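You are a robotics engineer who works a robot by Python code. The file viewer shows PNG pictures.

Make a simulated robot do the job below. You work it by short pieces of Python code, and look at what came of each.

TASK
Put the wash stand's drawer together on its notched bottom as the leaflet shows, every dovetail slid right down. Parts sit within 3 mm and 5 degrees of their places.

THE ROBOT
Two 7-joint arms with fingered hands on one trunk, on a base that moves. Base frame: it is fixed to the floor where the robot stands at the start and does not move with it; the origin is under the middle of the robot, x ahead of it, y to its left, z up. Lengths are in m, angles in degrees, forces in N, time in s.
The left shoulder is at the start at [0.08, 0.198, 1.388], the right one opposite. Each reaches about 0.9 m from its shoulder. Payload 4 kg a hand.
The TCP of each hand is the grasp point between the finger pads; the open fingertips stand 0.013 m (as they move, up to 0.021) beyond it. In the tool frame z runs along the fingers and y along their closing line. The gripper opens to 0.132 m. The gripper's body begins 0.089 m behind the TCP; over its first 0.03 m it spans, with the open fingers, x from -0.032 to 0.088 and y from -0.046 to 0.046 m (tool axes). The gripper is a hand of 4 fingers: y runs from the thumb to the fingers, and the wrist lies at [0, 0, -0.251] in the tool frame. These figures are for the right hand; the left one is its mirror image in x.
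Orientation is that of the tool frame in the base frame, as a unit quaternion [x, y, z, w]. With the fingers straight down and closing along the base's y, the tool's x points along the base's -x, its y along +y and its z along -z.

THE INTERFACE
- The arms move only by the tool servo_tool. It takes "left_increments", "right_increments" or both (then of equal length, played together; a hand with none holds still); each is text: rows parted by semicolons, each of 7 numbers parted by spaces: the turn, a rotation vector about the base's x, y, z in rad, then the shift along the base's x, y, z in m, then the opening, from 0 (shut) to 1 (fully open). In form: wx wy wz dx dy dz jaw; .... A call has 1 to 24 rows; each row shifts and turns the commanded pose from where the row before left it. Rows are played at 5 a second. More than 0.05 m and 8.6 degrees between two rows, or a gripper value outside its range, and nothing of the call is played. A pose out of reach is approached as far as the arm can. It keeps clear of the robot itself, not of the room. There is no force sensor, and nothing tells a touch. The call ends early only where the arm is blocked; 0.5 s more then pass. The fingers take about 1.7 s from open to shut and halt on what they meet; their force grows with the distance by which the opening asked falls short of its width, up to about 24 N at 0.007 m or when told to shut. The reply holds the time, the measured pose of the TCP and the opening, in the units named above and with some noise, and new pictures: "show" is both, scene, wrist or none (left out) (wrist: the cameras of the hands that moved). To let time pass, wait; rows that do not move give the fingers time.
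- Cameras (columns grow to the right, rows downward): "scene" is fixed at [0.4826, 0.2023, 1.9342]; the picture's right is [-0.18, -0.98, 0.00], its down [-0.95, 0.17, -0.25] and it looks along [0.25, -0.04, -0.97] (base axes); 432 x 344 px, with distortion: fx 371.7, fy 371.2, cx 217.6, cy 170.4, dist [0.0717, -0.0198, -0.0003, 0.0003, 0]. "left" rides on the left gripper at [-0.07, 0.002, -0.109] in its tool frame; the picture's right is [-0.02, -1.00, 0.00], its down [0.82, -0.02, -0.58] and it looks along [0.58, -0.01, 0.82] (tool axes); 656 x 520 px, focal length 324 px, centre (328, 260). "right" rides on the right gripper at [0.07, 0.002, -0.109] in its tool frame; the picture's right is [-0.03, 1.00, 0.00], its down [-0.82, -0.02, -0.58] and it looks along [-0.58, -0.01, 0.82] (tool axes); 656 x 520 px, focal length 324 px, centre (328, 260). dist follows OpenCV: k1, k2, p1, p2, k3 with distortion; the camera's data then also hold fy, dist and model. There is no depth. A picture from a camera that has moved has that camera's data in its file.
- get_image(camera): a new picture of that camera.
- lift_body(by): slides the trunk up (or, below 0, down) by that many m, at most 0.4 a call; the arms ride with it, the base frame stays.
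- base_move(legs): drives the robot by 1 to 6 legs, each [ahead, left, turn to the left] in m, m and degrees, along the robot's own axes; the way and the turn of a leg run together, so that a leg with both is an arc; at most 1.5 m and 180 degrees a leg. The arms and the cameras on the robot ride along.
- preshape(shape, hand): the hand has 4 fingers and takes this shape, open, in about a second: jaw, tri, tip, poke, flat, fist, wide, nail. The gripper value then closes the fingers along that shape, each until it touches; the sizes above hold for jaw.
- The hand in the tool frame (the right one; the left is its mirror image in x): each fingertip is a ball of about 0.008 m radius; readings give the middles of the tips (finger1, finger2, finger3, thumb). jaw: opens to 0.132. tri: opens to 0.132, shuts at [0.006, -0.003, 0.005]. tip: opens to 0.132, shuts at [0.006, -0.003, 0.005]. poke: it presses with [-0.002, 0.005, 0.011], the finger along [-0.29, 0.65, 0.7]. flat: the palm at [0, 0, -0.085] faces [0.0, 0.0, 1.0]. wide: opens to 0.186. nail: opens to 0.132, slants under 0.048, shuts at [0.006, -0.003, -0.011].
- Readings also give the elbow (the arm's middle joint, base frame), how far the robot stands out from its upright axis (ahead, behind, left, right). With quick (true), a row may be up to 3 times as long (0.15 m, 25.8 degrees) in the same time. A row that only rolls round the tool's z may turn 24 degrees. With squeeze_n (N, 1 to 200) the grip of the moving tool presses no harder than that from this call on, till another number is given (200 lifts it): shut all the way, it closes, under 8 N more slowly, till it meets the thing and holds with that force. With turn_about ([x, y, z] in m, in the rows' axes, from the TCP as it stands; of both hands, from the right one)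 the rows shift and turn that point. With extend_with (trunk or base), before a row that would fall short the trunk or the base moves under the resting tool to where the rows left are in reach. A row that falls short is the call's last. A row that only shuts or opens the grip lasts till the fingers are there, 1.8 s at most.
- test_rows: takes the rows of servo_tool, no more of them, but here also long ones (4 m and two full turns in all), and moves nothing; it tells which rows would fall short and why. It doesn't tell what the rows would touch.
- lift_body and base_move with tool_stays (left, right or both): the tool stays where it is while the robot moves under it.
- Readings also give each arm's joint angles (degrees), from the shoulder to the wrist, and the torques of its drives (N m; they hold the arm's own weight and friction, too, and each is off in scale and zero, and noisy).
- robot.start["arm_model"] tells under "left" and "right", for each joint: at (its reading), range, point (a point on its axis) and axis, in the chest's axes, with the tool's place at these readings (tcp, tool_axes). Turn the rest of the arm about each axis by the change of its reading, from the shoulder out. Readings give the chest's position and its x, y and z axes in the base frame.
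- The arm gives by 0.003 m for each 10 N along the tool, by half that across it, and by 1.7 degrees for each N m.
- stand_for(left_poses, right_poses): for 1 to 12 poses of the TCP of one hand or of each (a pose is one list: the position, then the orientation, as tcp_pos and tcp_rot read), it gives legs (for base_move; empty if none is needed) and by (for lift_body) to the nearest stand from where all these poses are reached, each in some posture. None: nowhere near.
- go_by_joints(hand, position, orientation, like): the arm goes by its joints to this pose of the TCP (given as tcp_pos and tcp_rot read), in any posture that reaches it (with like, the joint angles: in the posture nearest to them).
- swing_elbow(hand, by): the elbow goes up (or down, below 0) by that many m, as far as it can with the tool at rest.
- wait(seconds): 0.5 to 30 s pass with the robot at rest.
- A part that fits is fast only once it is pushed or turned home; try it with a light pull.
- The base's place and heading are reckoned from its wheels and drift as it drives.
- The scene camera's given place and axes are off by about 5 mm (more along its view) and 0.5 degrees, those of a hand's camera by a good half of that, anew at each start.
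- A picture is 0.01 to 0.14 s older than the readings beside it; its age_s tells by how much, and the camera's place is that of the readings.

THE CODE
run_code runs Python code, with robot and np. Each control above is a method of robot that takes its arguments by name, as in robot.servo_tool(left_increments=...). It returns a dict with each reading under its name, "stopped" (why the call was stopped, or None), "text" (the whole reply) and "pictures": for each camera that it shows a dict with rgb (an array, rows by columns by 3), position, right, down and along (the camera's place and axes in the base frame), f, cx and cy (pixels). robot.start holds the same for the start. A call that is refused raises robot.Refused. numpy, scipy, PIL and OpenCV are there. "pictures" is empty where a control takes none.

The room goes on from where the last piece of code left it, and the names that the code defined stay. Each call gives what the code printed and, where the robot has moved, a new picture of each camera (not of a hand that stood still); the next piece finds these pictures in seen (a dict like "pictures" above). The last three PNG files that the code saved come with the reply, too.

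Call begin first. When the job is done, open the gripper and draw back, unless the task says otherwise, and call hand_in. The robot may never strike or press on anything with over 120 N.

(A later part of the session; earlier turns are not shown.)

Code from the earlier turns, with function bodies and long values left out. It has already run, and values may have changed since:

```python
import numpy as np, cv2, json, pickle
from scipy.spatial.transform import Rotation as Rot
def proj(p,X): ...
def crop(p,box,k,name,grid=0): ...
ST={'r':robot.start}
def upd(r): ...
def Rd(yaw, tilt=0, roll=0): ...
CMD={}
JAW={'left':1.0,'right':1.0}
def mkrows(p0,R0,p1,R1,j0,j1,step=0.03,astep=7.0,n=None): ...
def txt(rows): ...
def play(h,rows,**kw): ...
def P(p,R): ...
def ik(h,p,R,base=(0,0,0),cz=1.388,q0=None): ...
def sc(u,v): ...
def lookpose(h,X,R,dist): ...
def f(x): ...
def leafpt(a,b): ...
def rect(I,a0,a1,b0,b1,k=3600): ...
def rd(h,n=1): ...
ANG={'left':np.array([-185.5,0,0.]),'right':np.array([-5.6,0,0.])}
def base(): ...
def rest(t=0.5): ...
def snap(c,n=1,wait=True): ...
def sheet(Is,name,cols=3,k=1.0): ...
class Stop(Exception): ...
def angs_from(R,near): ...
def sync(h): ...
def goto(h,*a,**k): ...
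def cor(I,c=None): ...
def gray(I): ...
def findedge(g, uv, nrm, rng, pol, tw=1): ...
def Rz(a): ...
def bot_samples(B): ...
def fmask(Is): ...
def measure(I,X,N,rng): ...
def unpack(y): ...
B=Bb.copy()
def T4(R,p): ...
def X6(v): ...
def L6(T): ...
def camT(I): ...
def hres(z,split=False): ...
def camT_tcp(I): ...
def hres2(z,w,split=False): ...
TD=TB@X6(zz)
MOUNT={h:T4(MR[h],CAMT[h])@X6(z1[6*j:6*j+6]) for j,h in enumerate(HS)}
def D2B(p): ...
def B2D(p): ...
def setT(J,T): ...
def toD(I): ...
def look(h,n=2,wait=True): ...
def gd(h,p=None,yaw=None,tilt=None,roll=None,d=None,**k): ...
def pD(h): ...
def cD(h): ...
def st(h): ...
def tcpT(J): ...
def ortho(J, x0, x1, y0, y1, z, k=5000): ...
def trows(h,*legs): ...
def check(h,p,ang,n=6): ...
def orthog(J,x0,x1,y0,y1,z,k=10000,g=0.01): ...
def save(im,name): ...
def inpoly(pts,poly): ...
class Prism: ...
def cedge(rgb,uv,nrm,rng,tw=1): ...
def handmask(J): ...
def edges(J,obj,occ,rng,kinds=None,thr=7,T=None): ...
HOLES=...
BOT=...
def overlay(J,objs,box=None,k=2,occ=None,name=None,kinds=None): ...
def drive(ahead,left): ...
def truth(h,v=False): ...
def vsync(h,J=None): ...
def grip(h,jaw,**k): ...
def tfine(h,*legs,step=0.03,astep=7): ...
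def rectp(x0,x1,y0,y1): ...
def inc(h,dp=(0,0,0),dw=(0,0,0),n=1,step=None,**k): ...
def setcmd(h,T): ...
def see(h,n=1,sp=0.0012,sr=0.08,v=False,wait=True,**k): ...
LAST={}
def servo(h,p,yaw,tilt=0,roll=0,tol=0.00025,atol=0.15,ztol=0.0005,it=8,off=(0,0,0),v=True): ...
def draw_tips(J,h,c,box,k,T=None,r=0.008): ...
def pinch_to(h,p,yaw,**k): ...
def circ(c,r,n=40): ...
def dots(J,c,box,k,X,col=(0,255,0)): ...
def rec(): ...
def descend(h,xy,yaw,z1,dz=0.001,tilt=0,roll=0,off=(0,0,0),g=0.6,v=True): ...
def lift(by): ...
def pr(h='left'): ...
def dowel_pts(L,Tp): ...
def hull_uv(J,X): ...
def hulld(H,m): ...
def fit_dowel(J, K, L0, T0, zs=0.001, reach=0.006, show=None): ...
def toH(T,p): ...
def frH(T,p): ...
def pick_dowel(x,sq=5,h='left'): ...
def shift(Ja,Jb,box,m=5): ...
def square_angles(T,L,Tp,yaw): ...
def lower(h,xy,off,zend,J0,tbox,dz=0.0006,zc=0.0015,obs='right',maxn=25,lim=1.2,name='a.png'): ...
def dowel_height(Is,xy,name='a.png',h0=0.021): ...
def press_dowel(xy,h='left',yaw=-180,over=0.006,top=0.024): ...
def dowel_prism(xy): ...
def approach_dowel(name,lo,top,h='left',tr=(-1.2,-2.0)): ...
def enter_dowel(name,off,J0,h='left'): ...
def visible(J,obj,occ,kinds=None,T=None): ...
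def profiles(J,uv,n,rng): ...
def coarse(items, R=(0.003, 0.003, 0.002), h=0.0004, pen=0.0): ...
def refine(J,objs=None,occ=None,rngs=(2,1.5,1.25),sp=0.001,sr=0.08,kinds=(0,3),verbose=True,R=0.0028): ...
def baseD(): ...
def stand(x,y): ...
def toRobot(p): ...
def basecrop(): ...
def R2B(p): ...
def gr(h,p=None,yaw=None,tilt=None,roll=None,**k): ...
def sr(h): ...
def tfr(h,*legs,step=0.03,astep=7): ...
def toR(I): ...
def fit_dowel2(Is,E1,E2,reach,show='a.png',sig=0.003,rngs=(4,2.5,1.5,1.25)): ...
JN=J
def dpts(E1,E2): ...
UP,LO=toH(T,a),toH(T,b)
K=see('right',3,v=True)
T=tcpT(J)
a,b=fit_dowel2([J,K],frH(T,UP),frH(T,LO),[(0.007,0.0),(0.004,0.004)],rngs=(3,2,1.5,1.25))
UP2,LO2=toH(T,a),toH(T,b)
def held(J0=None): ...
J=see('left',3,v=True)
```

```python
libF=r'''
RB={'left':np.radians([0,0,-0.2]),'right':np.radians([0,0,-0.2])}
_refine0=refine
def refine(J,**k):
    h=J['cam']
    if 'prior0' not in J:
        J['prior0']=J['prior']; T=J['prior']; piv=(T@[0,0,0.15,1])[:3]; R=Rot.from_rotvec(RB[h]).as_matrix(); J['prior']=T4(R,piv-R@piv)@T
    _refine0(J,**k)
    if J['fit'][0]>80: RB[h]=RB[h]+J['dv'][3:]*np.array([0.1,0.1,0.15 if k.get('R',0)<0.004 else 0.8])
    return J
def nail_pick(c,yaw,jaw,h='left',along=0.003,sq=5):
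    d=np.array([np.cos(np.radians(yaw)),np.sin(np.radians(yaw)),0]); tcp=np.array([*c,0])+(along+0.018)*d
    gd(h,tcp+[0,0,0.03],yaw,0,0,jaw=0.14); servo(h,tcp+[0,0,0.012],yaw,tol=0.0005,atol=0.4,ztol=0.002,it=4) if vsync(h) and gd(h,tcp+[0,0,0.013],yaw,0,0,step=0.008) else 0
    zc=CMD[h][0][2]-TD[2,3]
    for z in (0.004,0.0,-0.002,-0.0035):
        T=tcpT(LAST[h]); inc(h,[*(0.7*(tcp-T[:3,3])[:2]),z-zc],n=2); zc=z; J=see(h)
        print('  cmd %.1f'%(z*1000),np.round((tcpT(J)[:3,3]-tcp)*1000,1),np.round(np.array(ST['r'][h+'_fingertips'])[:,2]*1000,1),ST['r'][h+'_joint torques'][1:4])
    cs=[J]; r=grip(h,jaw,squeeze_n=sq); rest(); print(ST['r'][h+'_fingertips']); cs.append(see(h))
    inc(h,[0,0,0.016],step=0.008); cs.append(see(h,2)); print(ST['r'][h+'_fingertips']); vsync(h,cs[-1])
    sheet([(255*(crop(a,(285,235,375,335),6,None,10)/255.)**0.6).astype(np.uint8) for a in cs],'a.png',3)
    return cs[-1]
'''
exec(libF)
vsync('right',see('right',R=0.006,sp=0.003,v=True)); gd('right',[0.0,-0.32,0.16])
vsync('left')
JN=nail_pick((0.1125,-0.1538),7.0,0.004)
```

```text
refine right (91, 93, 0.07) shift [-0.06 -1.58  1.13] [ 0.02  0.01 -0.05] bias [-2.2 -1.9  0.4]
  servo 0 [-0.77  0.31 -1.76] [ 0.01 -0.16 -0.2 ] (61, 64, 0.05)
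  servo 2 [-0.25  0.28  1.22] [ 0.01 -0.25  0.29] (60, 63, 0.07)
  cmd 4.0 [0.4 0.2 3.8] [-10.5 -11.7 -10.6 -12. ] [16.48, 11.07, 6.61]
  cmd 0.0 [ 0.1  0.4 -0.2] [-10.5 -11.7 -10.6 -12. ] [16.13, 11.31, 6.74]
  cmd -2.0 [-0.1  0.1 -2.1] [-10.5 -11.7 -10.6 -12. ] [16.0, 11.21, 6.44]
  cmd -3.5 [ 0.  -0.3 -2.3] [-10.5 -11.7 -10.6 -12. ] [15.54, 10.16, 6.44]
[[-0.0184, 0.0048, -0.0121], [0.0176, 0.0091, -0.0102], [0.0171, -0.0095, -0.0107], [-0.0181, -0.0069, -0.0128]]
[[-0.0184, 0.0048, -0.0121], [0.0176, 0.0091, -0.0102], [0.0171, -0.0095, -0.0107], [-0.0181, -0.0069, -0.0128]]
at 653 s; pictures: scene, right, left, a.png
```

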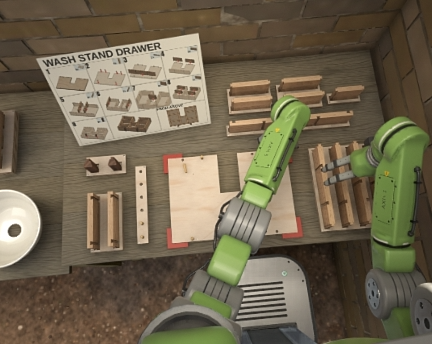

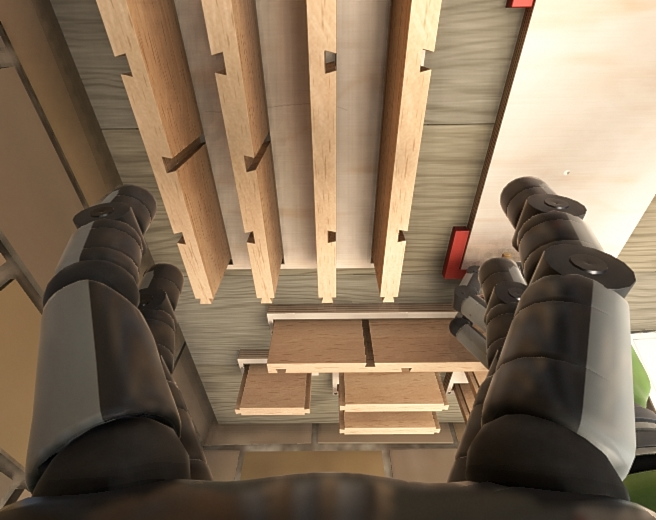

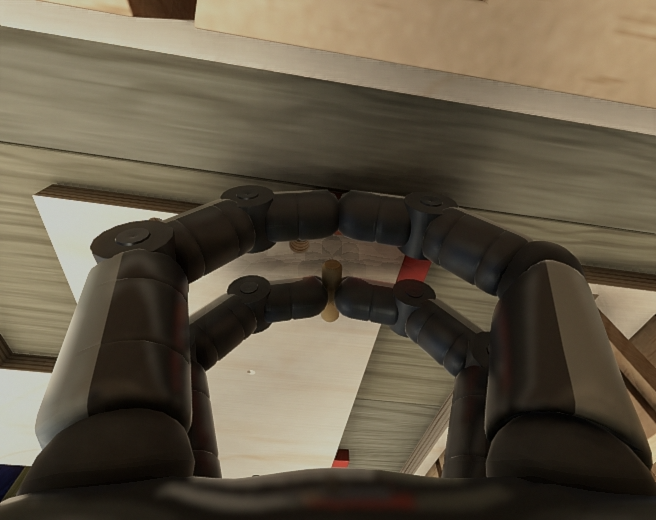

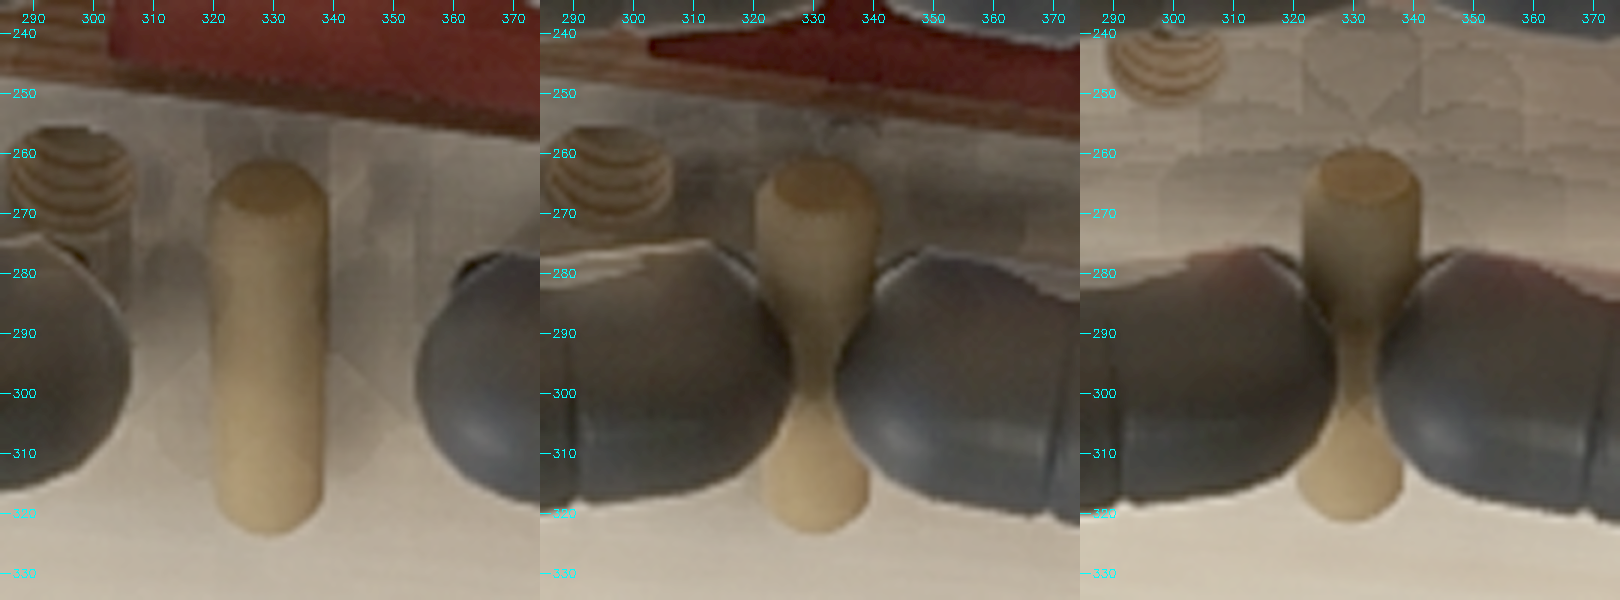

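```python
def dcrop(J): return (255*(crop(J,(305,245,355,335),5,None)/255.)**0.6).astype(np.uint8)
def dcheck(J):
    c=J['rgb'][312:319,326:333].reshape(-1,3).mean(0); c2=J['rgb'][264:272,327:335].reshape(-1,3).mean(0)
    return (c[0]-c[2])/(c[0]+1),(c2[0]-c2[2])/(c2[0]+1)
cs=[dcrop(JN)]
for p,y,t in (([0.06,-0.11,0.03],-5,0),([0.0,-0.08,0.035],-12,0),([0.0,-0.08,0.04],-12,-12),([0.01,-0.08,0.04],-12,-25),([0.03,-0.08,0.04],-12,-35)):
    gd('left',p,y,t,0,step=0.01,astep=2); J=see('left'); cs.append(dcrop(J)); print(np.round(dcheck(J),2),ST['r']['left_fingertips'][1:3])
sheet(cs,'a.png',6); st('left')
```

```text
[0.48 0.59] [[0.0176, 0.0091, -0.0102], [0.0171, -0.0095, -0.0107]]
[0.48 0.6 ] [[0.0176, 0.0091, -0.0102], [0.0171, -0.0095, -0.0107]]
[0.47 0.56] [[0.0176, 0.0091, -0.0102], [0.0171, -0.0095, -0.0107]]
[0.52 0.52] [[0.0176, 0.0091, -0.0102], [0.0171, -0.0095, -0.0107]]
[0.52 0.5 ] [[0.0176, 0.0091, -0.0102], [0.0171, -0.0095, -0.0107]]
left t=664.3 D=[ 30.1 -77.   40.5] ang=[-11.8 -35.    0.1] err=[0.1 3.  0.5] w=0.9 q=[-35.6, -52.2, 68.7, 77.0, 5.3, -72.4, 136.6] el=[-0.36  0.13  0.26]
at 664 s; pictures: scene, left, a.png
```

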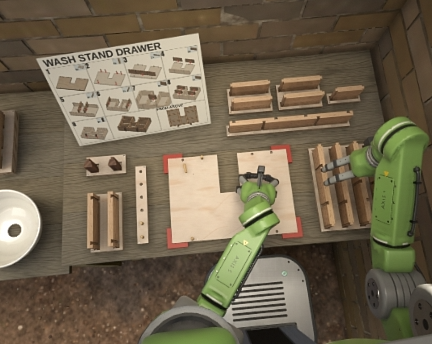

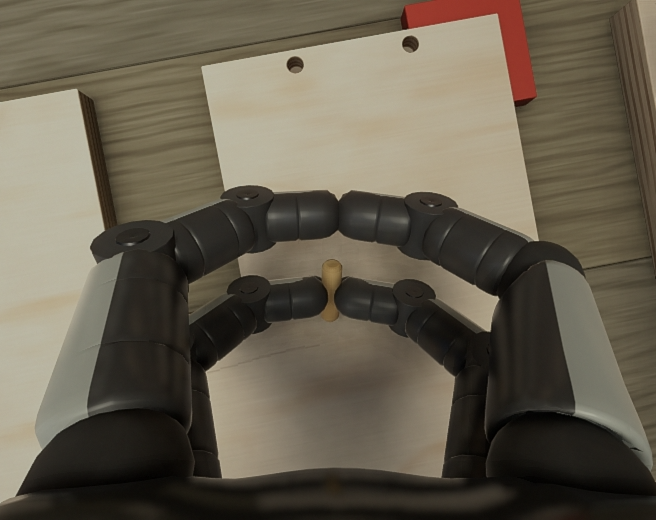

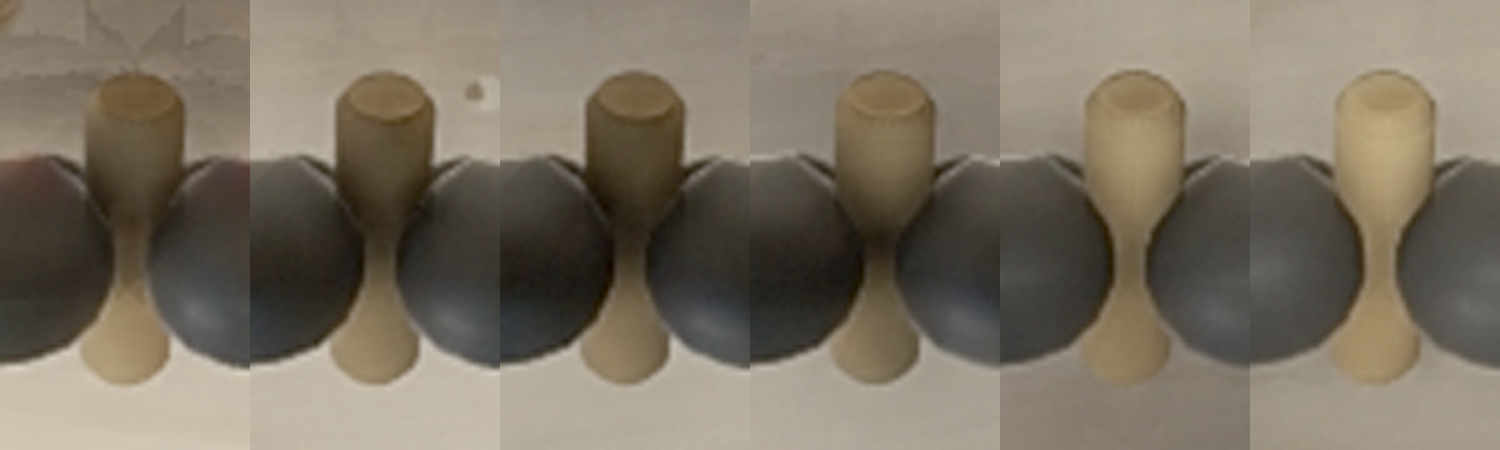

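```python
gd('left',[0.03,0.055,0.05],0,0,0,step=0.012,astep=3)
gd('right',[0.03,-0.2,0.14],85,0,0); gd('right',[0.04,-0.075,0.06],85,-8,0)
J=see('left',3,v=True); K=see('right',3,v=True); T=tcpT(J)
u=proj(K,frH(T,[0.02,0,-0.005]))[0]
a,b=fit_dowel2([J,K],frH(T,[0.0065,0,-0.005]),frH(T,[0.0351,0,-0.005]),[(0.007,0.0),(0.0035,0.0035)],rngs=(4,3,2,1.25)); UP,LO=toH(T,a),toH(T,b); print(UP,LO,np.linalg.norm(a-b)); JN=J
```

```text
refine left (76, 79, 0.08) shift [1.05 0.31 0.  ] [ 0.01 -0.08  0.02] bias [-2.2 -2.8 -0.3]
  refine right (252, 292, 0.11) shift [ 0.03 -0.38 -0.61] [ 0.   -0.04  0.01] bias [-2.1 -1.9  0.3]
[ 0.0061  0.     -0.005 ] [ 0.0346 -0.     -0.0052] 0.028447957333164315
at 674 s; pictures: scene, right, left, a.png
```

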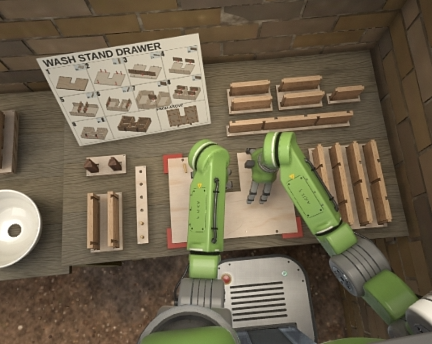

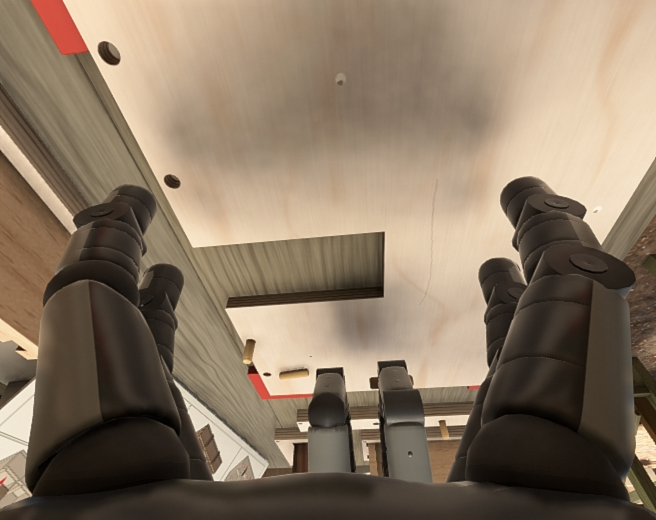

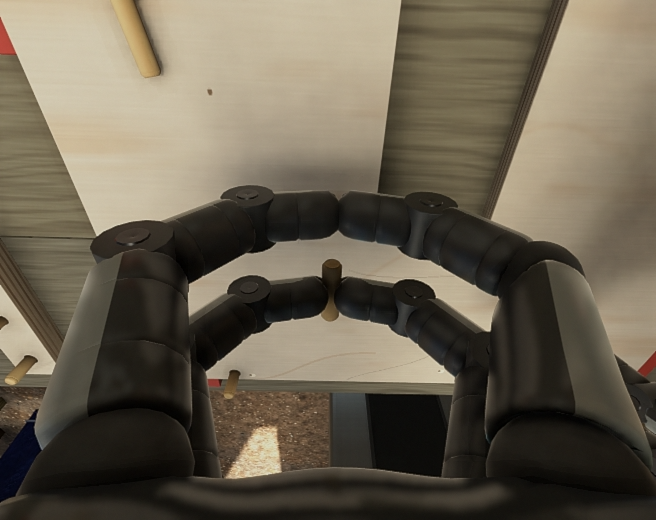

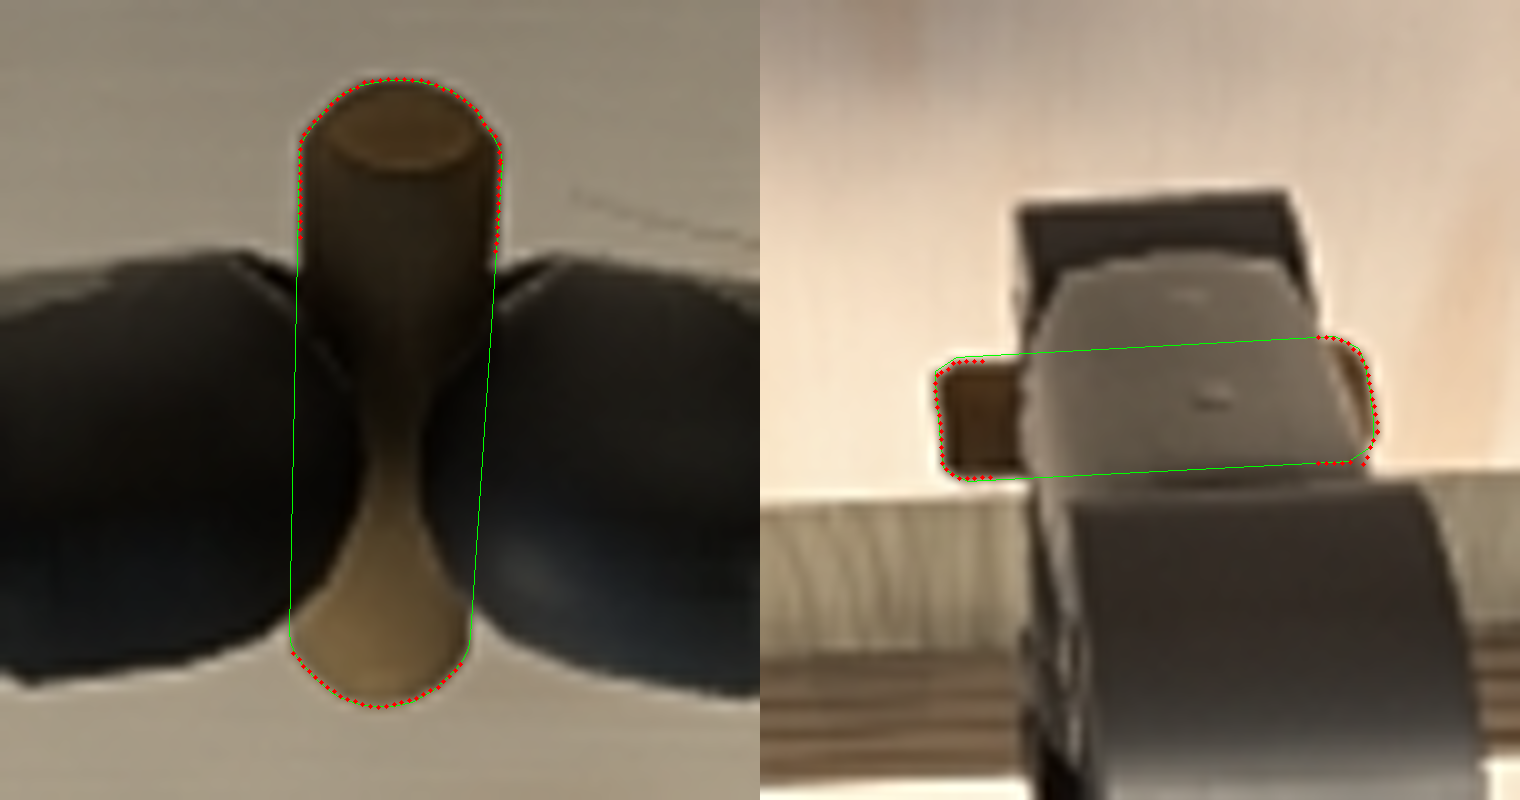

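```python
def stand2(x,y,stay):
    b=baseD(); r=upd(robot.base_move(legs=[[float(x-b[0]),float(y-b[1]),0]],tool_stays=stay)); sync('left'); sync('right'); print('base',baseD(),r['stopped'])
def lift2(by,stay):
    r=upd(robot.lift_body(by=float(by),tool_stays=stay)); sync('left'); sync('right'); print('chest',r['chest position'][2],r['stopped'])
def chk():
    J=look('left',1); c=dcheck(J); cs.append(dcrop(J)); st('left')
    if min(c)<0.3: sheet(cs,'a.png',7); raise Stop('dowel not seen')
cs=[]
vsync('left',J); vsync('right',K)
gd('right',[0.0,-0.2,0.15],60,0,0); gr('right',[0.36,-0.18,0.98],0,0,0)
gd('left',[0.0,-0.05,0.06],-12,-30,0,step=0.012,astep=3); chk()
stand2(-0.55,-0.125,'left'); chk()
gd('left',[-0.06,-0.11,0.08],-12,-50,0,step=0.012,astep=3); chk()
stand2(-0.70,-0.13,'left'); chk(); st('right')
sheet(cs,'a.png',7)
```

```text
left t=681.0 D=[ -0.6 -47.1  61.2] ang=[-11.6 -29.7   0.4] err=[-0.6  2.9  1.2] w=0.6 q=[-31.9, -60.5, 73.3, 86.0, 14.2, -83.8, 134.7] el=[-0.38  0.14  0.27]
base [-0.5429 -0.1294] None
left t=684.9 D=[  1.1 -46.5  61.7] ang=[-11.6 -29.7   0.4] err=[1.  0.3 0.1] w=0.6 q=[-15.3, -30.0, 70.5, 60.5, 23.1, -84.5, 117.6] el=[-0.42  0.06  0.26]
left t=687.8 D=[ -58.6 -109.9   80.9] ang=[-12.  -49.7  -0.4] err=[1.4 0.1 0.9] w=0.6 q=[-33.3, -48.5, 64.5, 79.6, -5.5, -58.1, 133.1] el=[-0.51  0.09  0.25]
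base [-0.7033 -0.1325] None
left t=692.2 D=[ -60.6 -111.7   79.5] ang=[-12.  -49.7  -0.4] err=[ 0.2 -0.1  0.1] w=0.6 q=[-20.9, -15.2, 57.7, 53.1, 5.2, -54.1, 115.9] el=[-0.54  0.03  0.25]
right t=692.2 D=[-342.7 -306.3  148.4] ang=[ 1.1 -0.   0.1] err=[0.3 0.  0. ] w=132.0 q=[-3.7, -53.7, 89.4, 80.9, 111.0, 158.3, 24.3] el=[-0.63 -0.33  0.3 ]
at 692 s; pictures: scene, right, left, a.png
```

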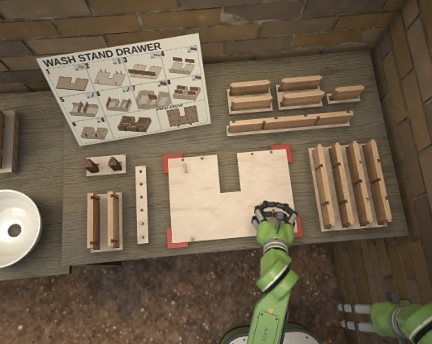

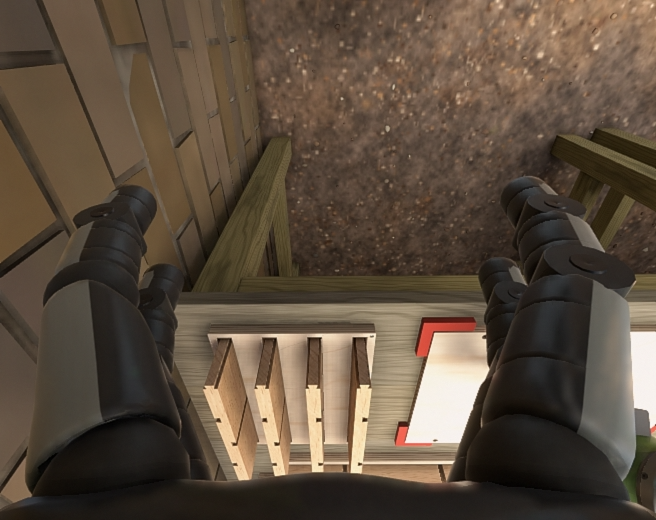

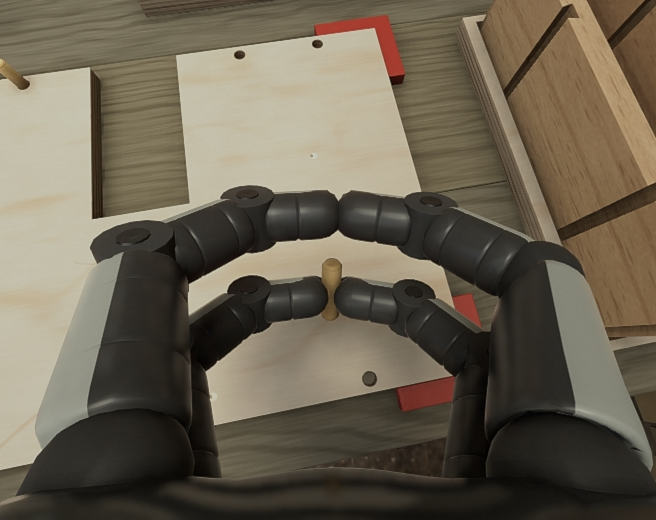

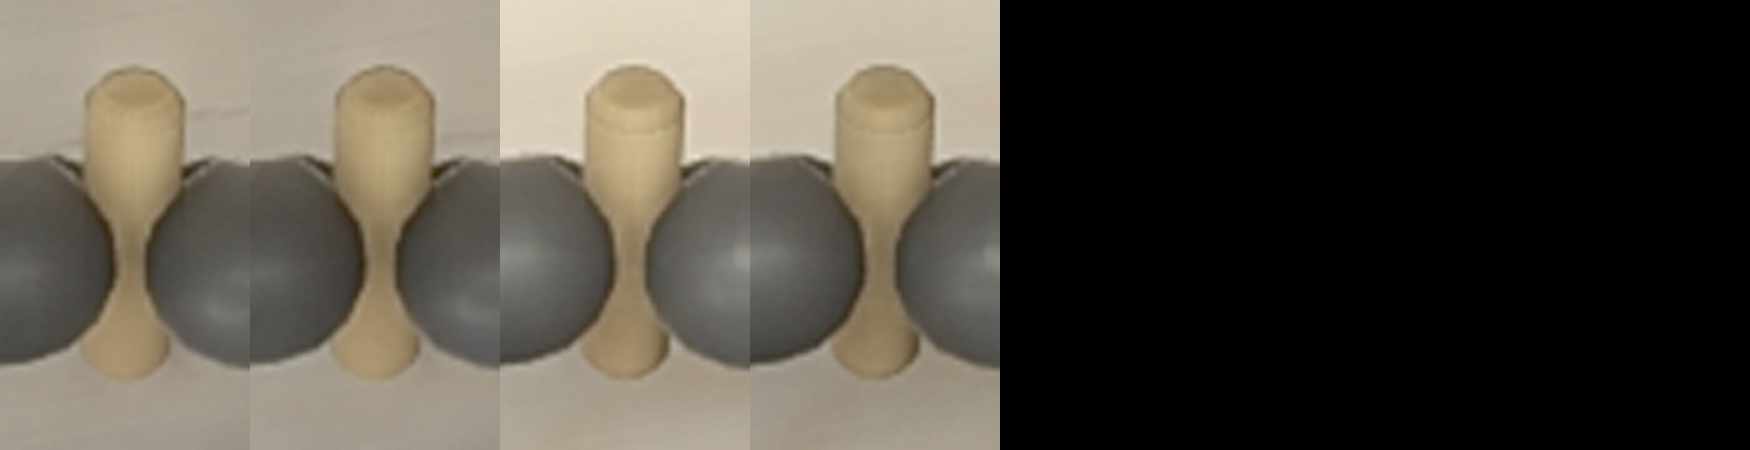

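```python
RDB=Rot.from_matrix(TD[:3,:3])
def mv(h,p,R,step=0.012,astep=3,test=True):
    p0,R0=CMD[h]; p1=D2B(p); R1=RDB*R; rows=mkrows(p0,R0,p1,R1,0,JAW[h],step,astep)
    if test:
        t=robot.test_rows(**{h+'_increments':txt(mkrows(p0,R0,p1,R1,0,JAW[h],0.05,10))})['text']
        if not t.startswith('every row'): print(t.split('\n')[0]); raise Stop('test')
    r,ok=play(h,rows)
    if not ok: raise Stop('mv')
    CMD[h]=(p1,R1); ANG[h]=angs_from(R1,ANG[h])
cs=[]
lift2(-0.12,'left'); mv('left',[-0.085,-0.12,0.085],Rd(-12,-65)); chk()
lift2(-0.12,'left'); mv('left',[-0.10,-0.125,0.08],Rd(-12,-78)); chk()
lift2(-0.06,'left'); RH=Rd(-12,-88.5); mv('left',np.array([*HOLES['FR'],0.035])-RH.apply(LO),RH); chk()
J=see('left',2,v=True,R=0.006,sp=0.003,sr=0.2); overlay(J,[BOT],name='b.png'); sheet(cs,'a.png',3); print(frH(tcpT(J),LO))
```

```text
chest 1.2323 None
left t=697.7 D=[ -84.4 -118.8   84.7] ang=[-12.4 -65.   -0.3] err=[ 0.6  1.2 -0.3] w=0.6 q=[-24.2, -27.2, 61.1, 73.9, -1.4, -51.6, 119.2] el=[-0.59  0.05  0.13]
chest 1.1202 None
left t=702.5 D=[ -97.2 -123.5   79.7] ang=[-12.1 -78.    0. ] err=[ 2.8  1.5 -0.3] w=0.6 q=[-26.5, -29.3, 60.2, 87.6, -7.1, -49.5, 120.9] el=[-0.6   0.05  0.02]
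chest 1.0643 None
left t=705.8 D=[-116.1 -127.1   69.4] ang=[ -9.3 -88.5   2.4] err=[ 0.3 -1.   0. ] w=0.6 q=[-29.0, -30.0, 54.8, 95.8, -18.6, -41.6, 125.7] el=[-0.61  0.06 -0.05]
  refine left (149, 152, 0.08) shift [-0.91  1.41 -0.8 ] [-0.07  0.11  0.02] bias [-2.9 -1.7 -0.9]
[-0.1243 -0.1265  0.0342]
at 706 s; pictures: scene, right, left, b.png, a.png
```

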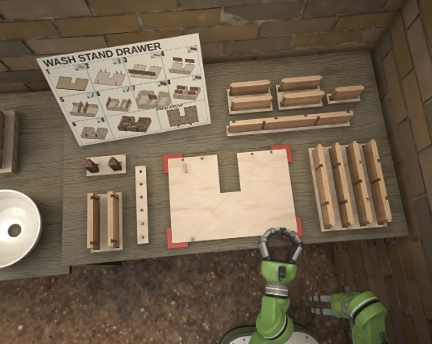

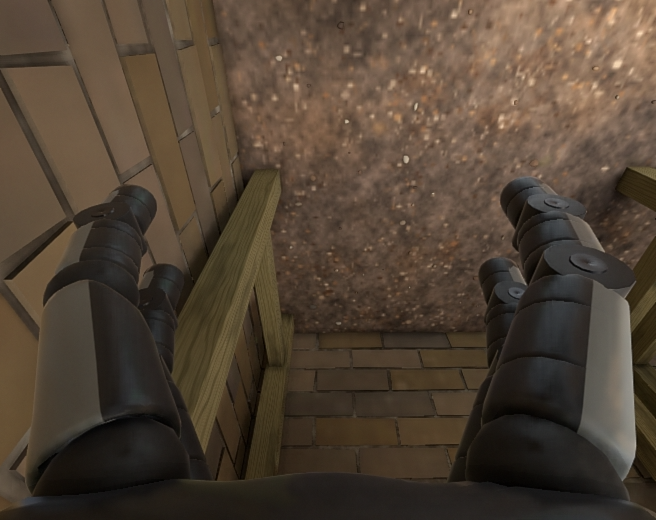

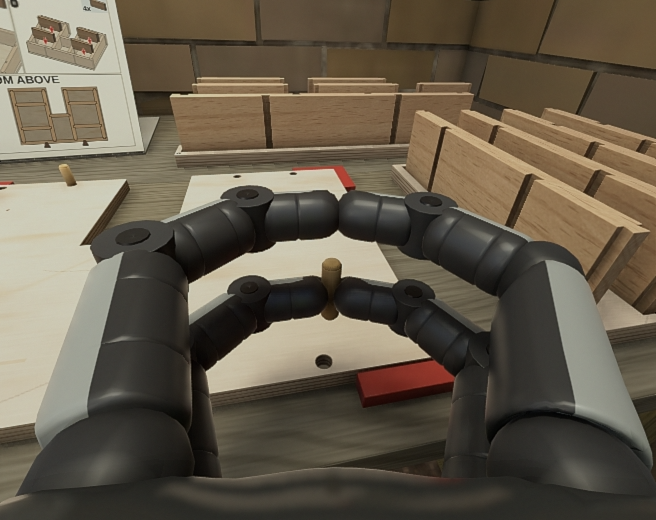

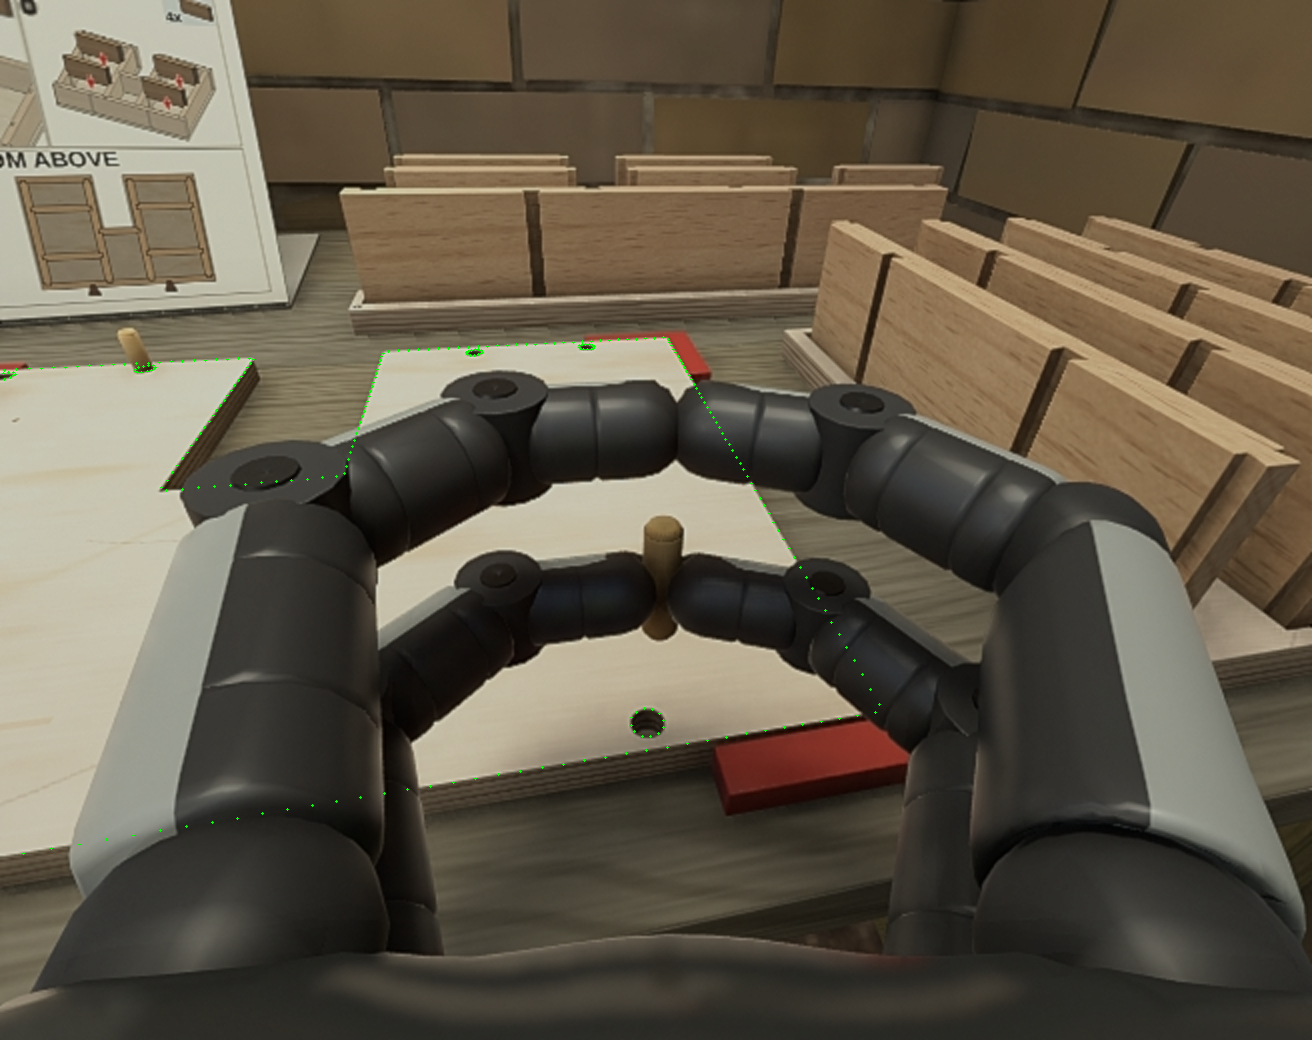

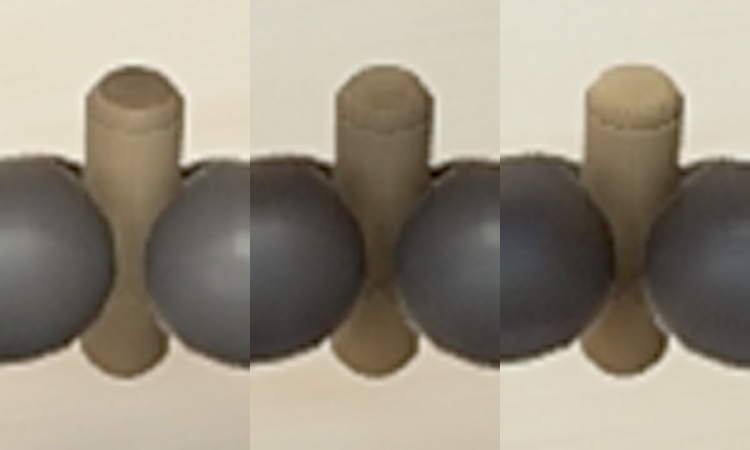

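```python
def refit_nail(J,UP,LO,sx=0.0002):
    T=tcpT(J); Jh=setT(dict(J),MOUNT['left'])
    a,b=fit_dowel2([Jh],UP,LO,[(0.007,0.001)],rngs=(2.5,1.5,1.25),sig=np.array([sx,.002,.002,sx,.002,.002])/3,show='b.png'); return a,b
UP3,LO3=refit_nail(J,UP,LO); print(UP,LO,UP3,LO3)
setcmd('left',tcpT(J)); LOc=(LO+2*LO3)/3
mv('left',np.array([*HOLES['FR'],0.009])-RH.apply(LOc),RH,step=0.006)
def lower2(h,xy,off,zend,box,dz=0.0007,zc=0.0,maxn=20,g=0.6,hold=0.0004,name='a.png',k=6,lag=0.002):
    ims=[]; zcmd=None
    for i in range(maxn):
        J=see(h); T=tcpT(J); p=frH(T,off); e=np.array(xy)-p[:2]
        if zcmd is None: zcmd=p[2]
        print('  ',np.round(e*1000,2),'z %.2f cmd %.2f'%(p[2]*1000,zcmd*1000),J['fit'],ST['r'][h+'_joint torques'][1:4])
        if p[2]<zc+0.0035: ims.append((255*(crop(J,box,k,None)/255.)**0.7).astype(np.uint8))
        if p[2]<zend: break
        if p[2]>zc+0.003: zcmd=p[2]
        if p[2]-zcmd>lag: print('held up'); break
        d=dz if p[2]<zc+0.003 else 0.0015
        if zc+0.0002<p[2]<zc+0.0014 and np.abs(e).max()>hold: d=0
        gg=g if p[2]>zc-0.002 else 0.3
        inc(h,[*(gg*e),-d]); zcmd-=d
    setcmd(h,T)
    if ims: sheet(ims[-12:],name,6)
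    return J
J=lower2('left',HOLES['FR'],LOc,0.002,(305,290,355,345))
```

```text
[ 0.0061  0.     -0.005 ] [ 0.0346 -0.     -0.0052] [ 0.0061  0.0001 -0.0041] [ 0.0345  0.0001 -0.0044]
   [-0.85  0.16] z 9.27 cmd 9.27 (168, 169, 0.1) [6.8, 9.43, 7.47]
   [-0.68 -0.08] z 7.33 cmd 7.77 (169, 171, 0.12) [6.97, 9.51, 7.23]
   [ 0.49 -0.05] z 5.78 cmd 5.83 (166, 170, 0.1) [6.6, 9.87, 7.63]
   [-0.42  0.19] z 4.02 cmd 4.28 (166, 170, 0.1) [6.33, 9.66, 7.46]
   [ 1.28 -0.01] z 2.27 cmd 2.52 (162, 166, 0.08) [7.27, 9.19, 7.6]
   [-0.05  0.54] z 1.35 cmd 1.82 (161, 167, 0.11) [6.91, 9.55, 7.84]
at 713 s; pictures: scene, left, b.png, a.png
```

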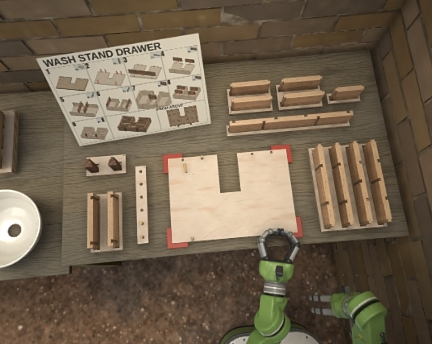

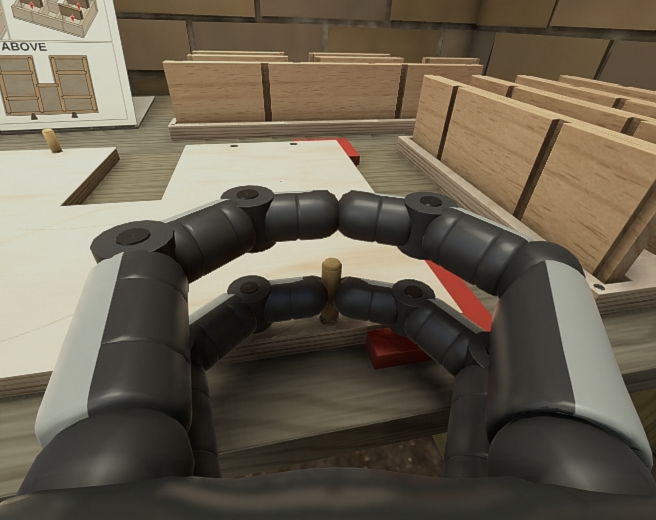

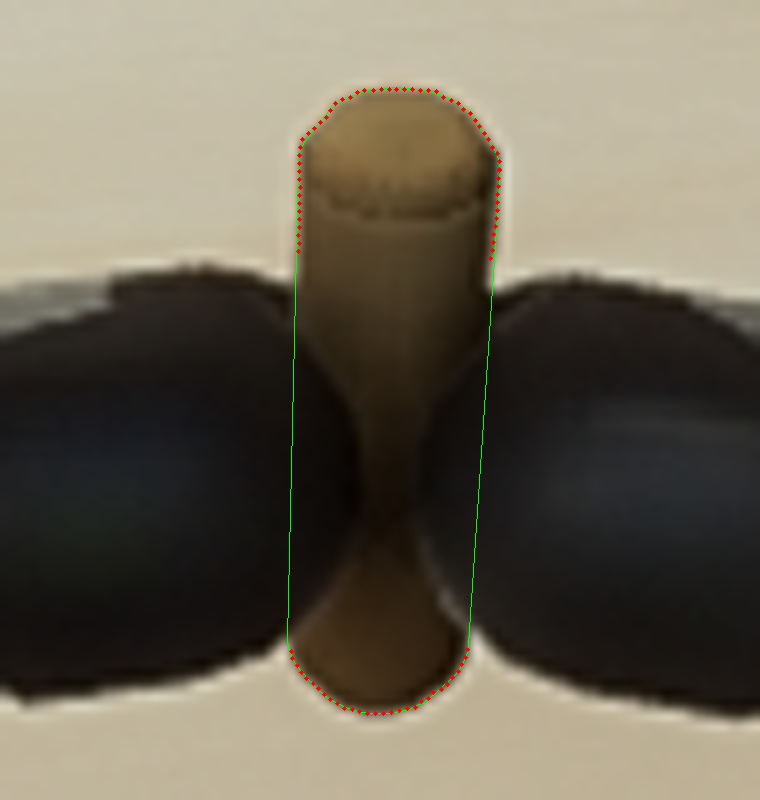

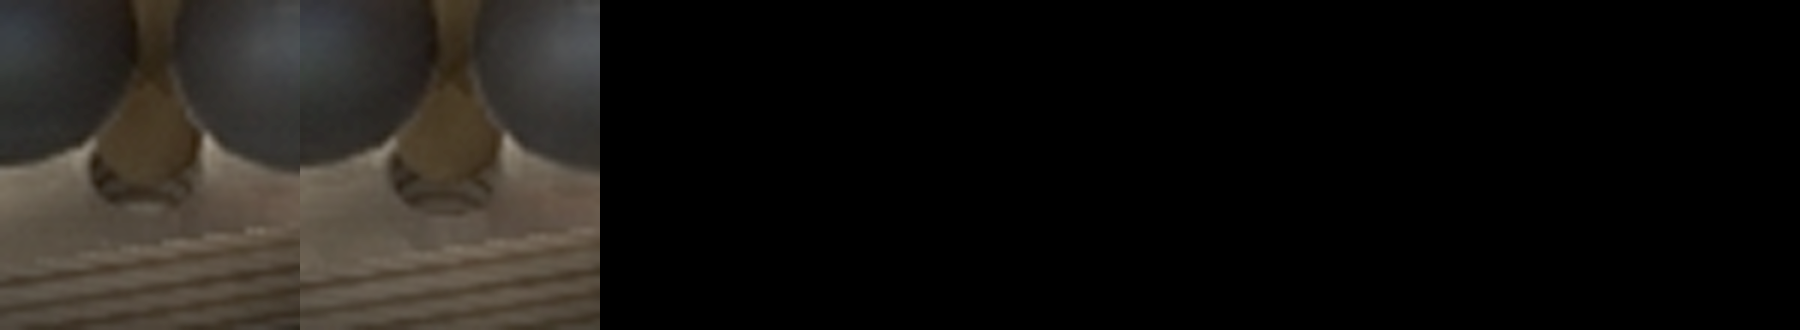

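```python
J=see('left',3,v=True); T=tcpT(J); print(frH(T,LOc))
box=(300,295,360,345); c=(255*(crop(J,box,16,None)/255.)**0.7).astype(np.uint8); dots(J,c,box,16,circ([*HOLES['FR'],0],0.0042),(0,255,255))
X,_,_=dpts(frH(T,UP3),frH(T,LOc)); H,_=hull_uv(J,X); cv2.polylines(c,[((H-box[:2]+.5)*16).astype(np.int32)],True,(0,255,0),1)
dots(J,c,box,16,np.linspace([-B[4],-0.15,0],[-B[4],-0.10,0],40),(255,0,0)); save(c,'a.png'); overlay(J,[BOT],name='b.png')
```

```text
refine left (163, 167, 0.1) shift [ 0.52 -0.21  0.2 ] [-0.09  0.12 -0.03] bias [-2.5 -1.7 -1.1]
[-0.1223 -0.1255  0.0014]
at 714 s; pictures: scene, a.png, b.png
```

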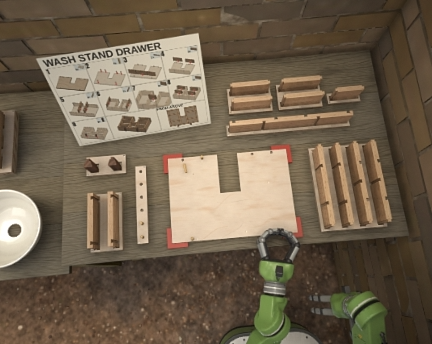

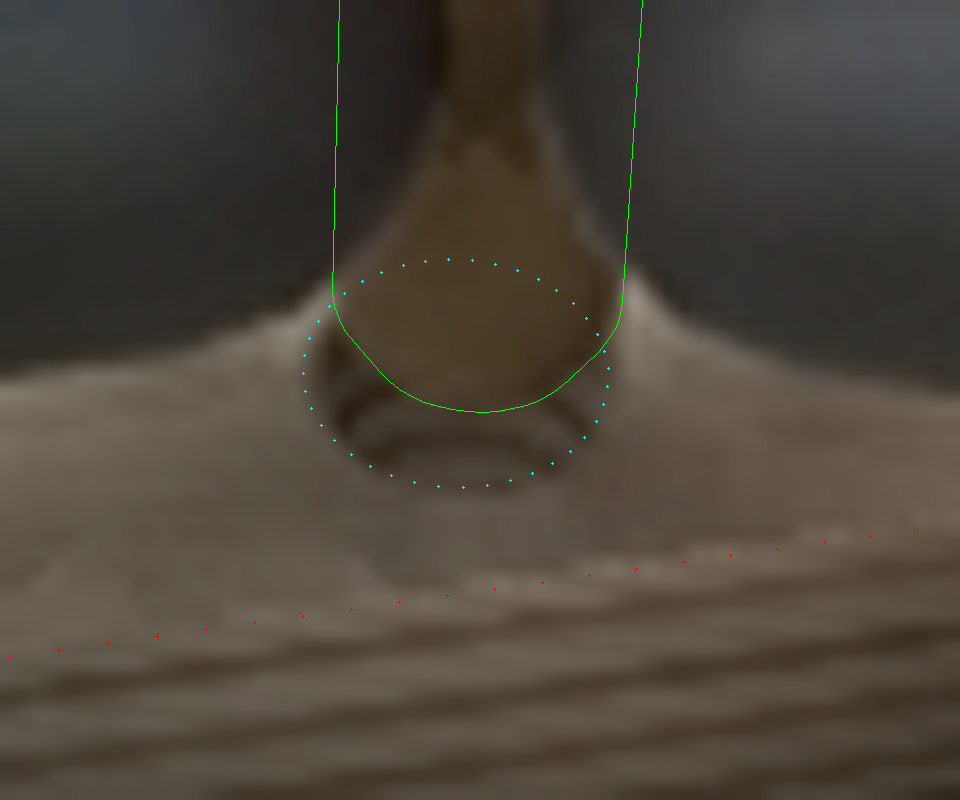

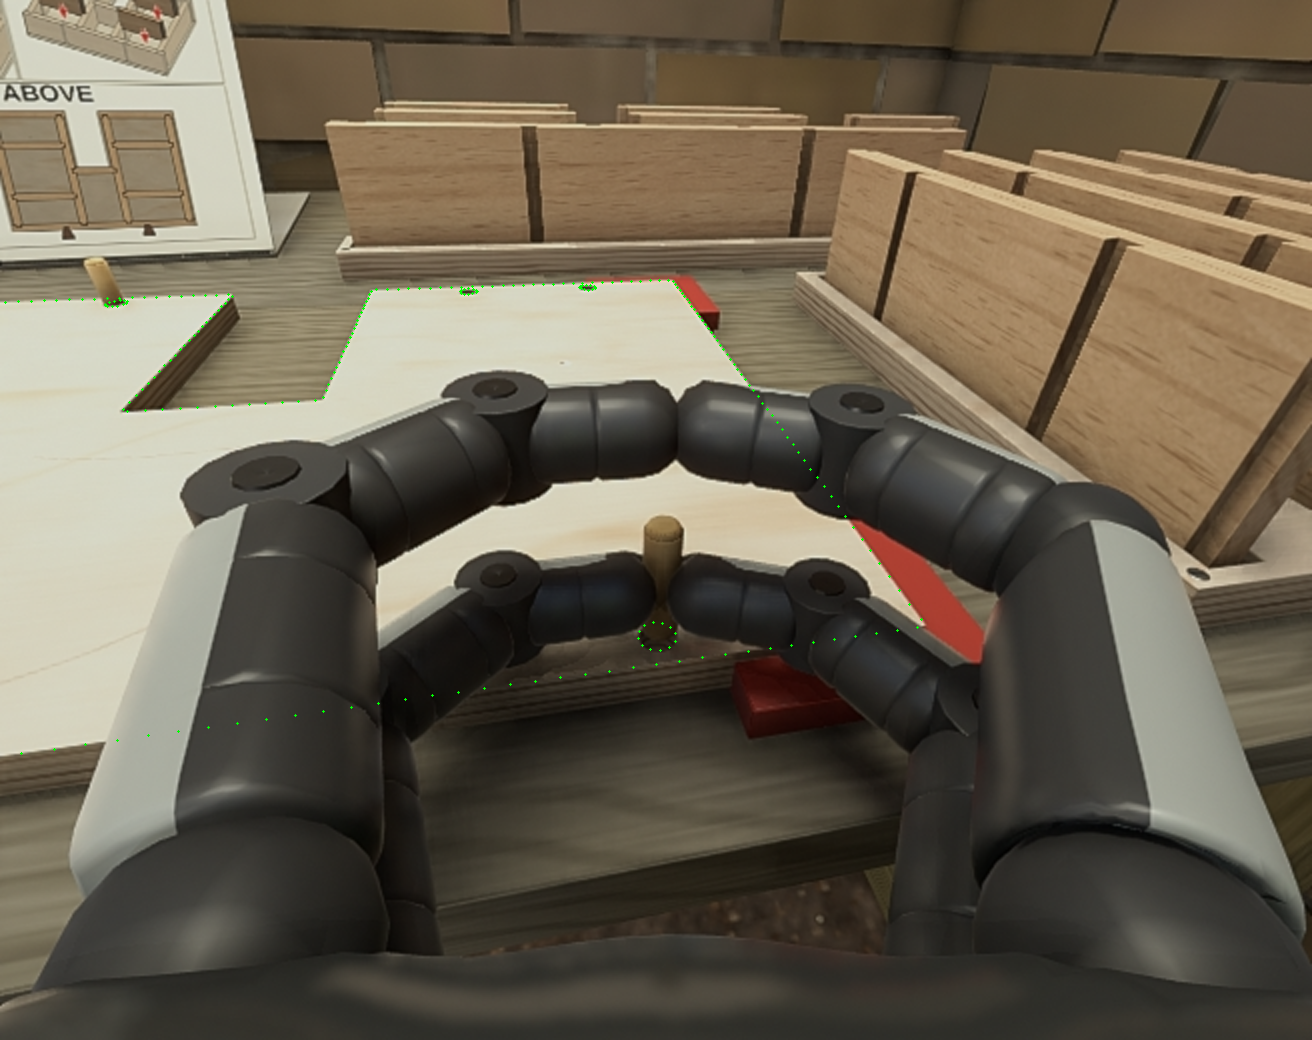

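```python
J=lower2('left',np.array(HOLES['FR'])+[-0.0002,-0.0002],LOc,-0.005,(305,250,355,335),lag=0.003,k=5)
```

```text
[-0.25  0.35] z 1.41 cmd 1.41 (161, 167, 0.1) [6.84, 9.27, 7.6]
   [0.08 0.33] z 0.76 cmd 0.71 (163, 168, 0.08) [6.85, 9.69, 7.39]
   [-0.05 -0.6 ] z 1.17 cmd 0.01 (165, 171, 0.08) [6.85, 9.5, 7.58]
   [-0.04 -0.59] z 1.15 cmd 0.01 (163, 171, 0.08) [6.84, 9.83, 7.56]
   [0.4  0.32] z 1.48 cmd 0.01 (162, 167, 0.09) [7.03, 9.39, 7.45]
   [-0.17 -0.19] z 0.32 cmd -0.69 (160, 167, 0.1) [6.62, 9.37, 7.13]
   [-0.21 -0.18] z 0.30 cmd -1.39 (161, 168, 0.1) [6.39, 8.8, 7.01]
   [0.   0.12] z -0.74 cmd -2.09 (164, 166, 0.09) [5.65, 7.88, 6.27]
   [0.03 0.09] z -0.87 cmd -2.79 (163, 166, 0.09) [5.75, 8.33, 6.29]
   [-0.4   0.29] z -1.58 cmd -3.49 (162, 166, 0.1) [5.26, 7.96, 5.89]
   [ 0.01 -0.26] z -2.28 cmd -4.19 (163, 164, 0.1) [5.35, 7.7, 6.06]
   [ 0.   -0.29] z -2.36 cmd -4.89 (162, 164, 0.08) [5.53, 7.92, 5.81]
   [-0.02  0.04] z -2.96 cmd -5.59 (162, 164, 0.09) [5.13, 7.0, 5.65]
   [-0.12  0.14] z -3.62 cmd -6.29 (163, 164, 0.1) [4.73, 6.81, 5.19]
   [ 0.67 -0.14] z -4.32 cmd -6.99 (162, 164, 0.08) [4.63, 7.0, 5.04]
   [ 0.48 -0.14] z -4.76 cmd -7.69 (160, 163, 0.09) [4.55, 6.76, 5.23]
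   [ 0.55 -0.12] z -5.27 cmd -8.39 (161, 164, 0.08) [4.61, 6.59, 5.41]
at 730 s; pictures: scene, left, a.png
```

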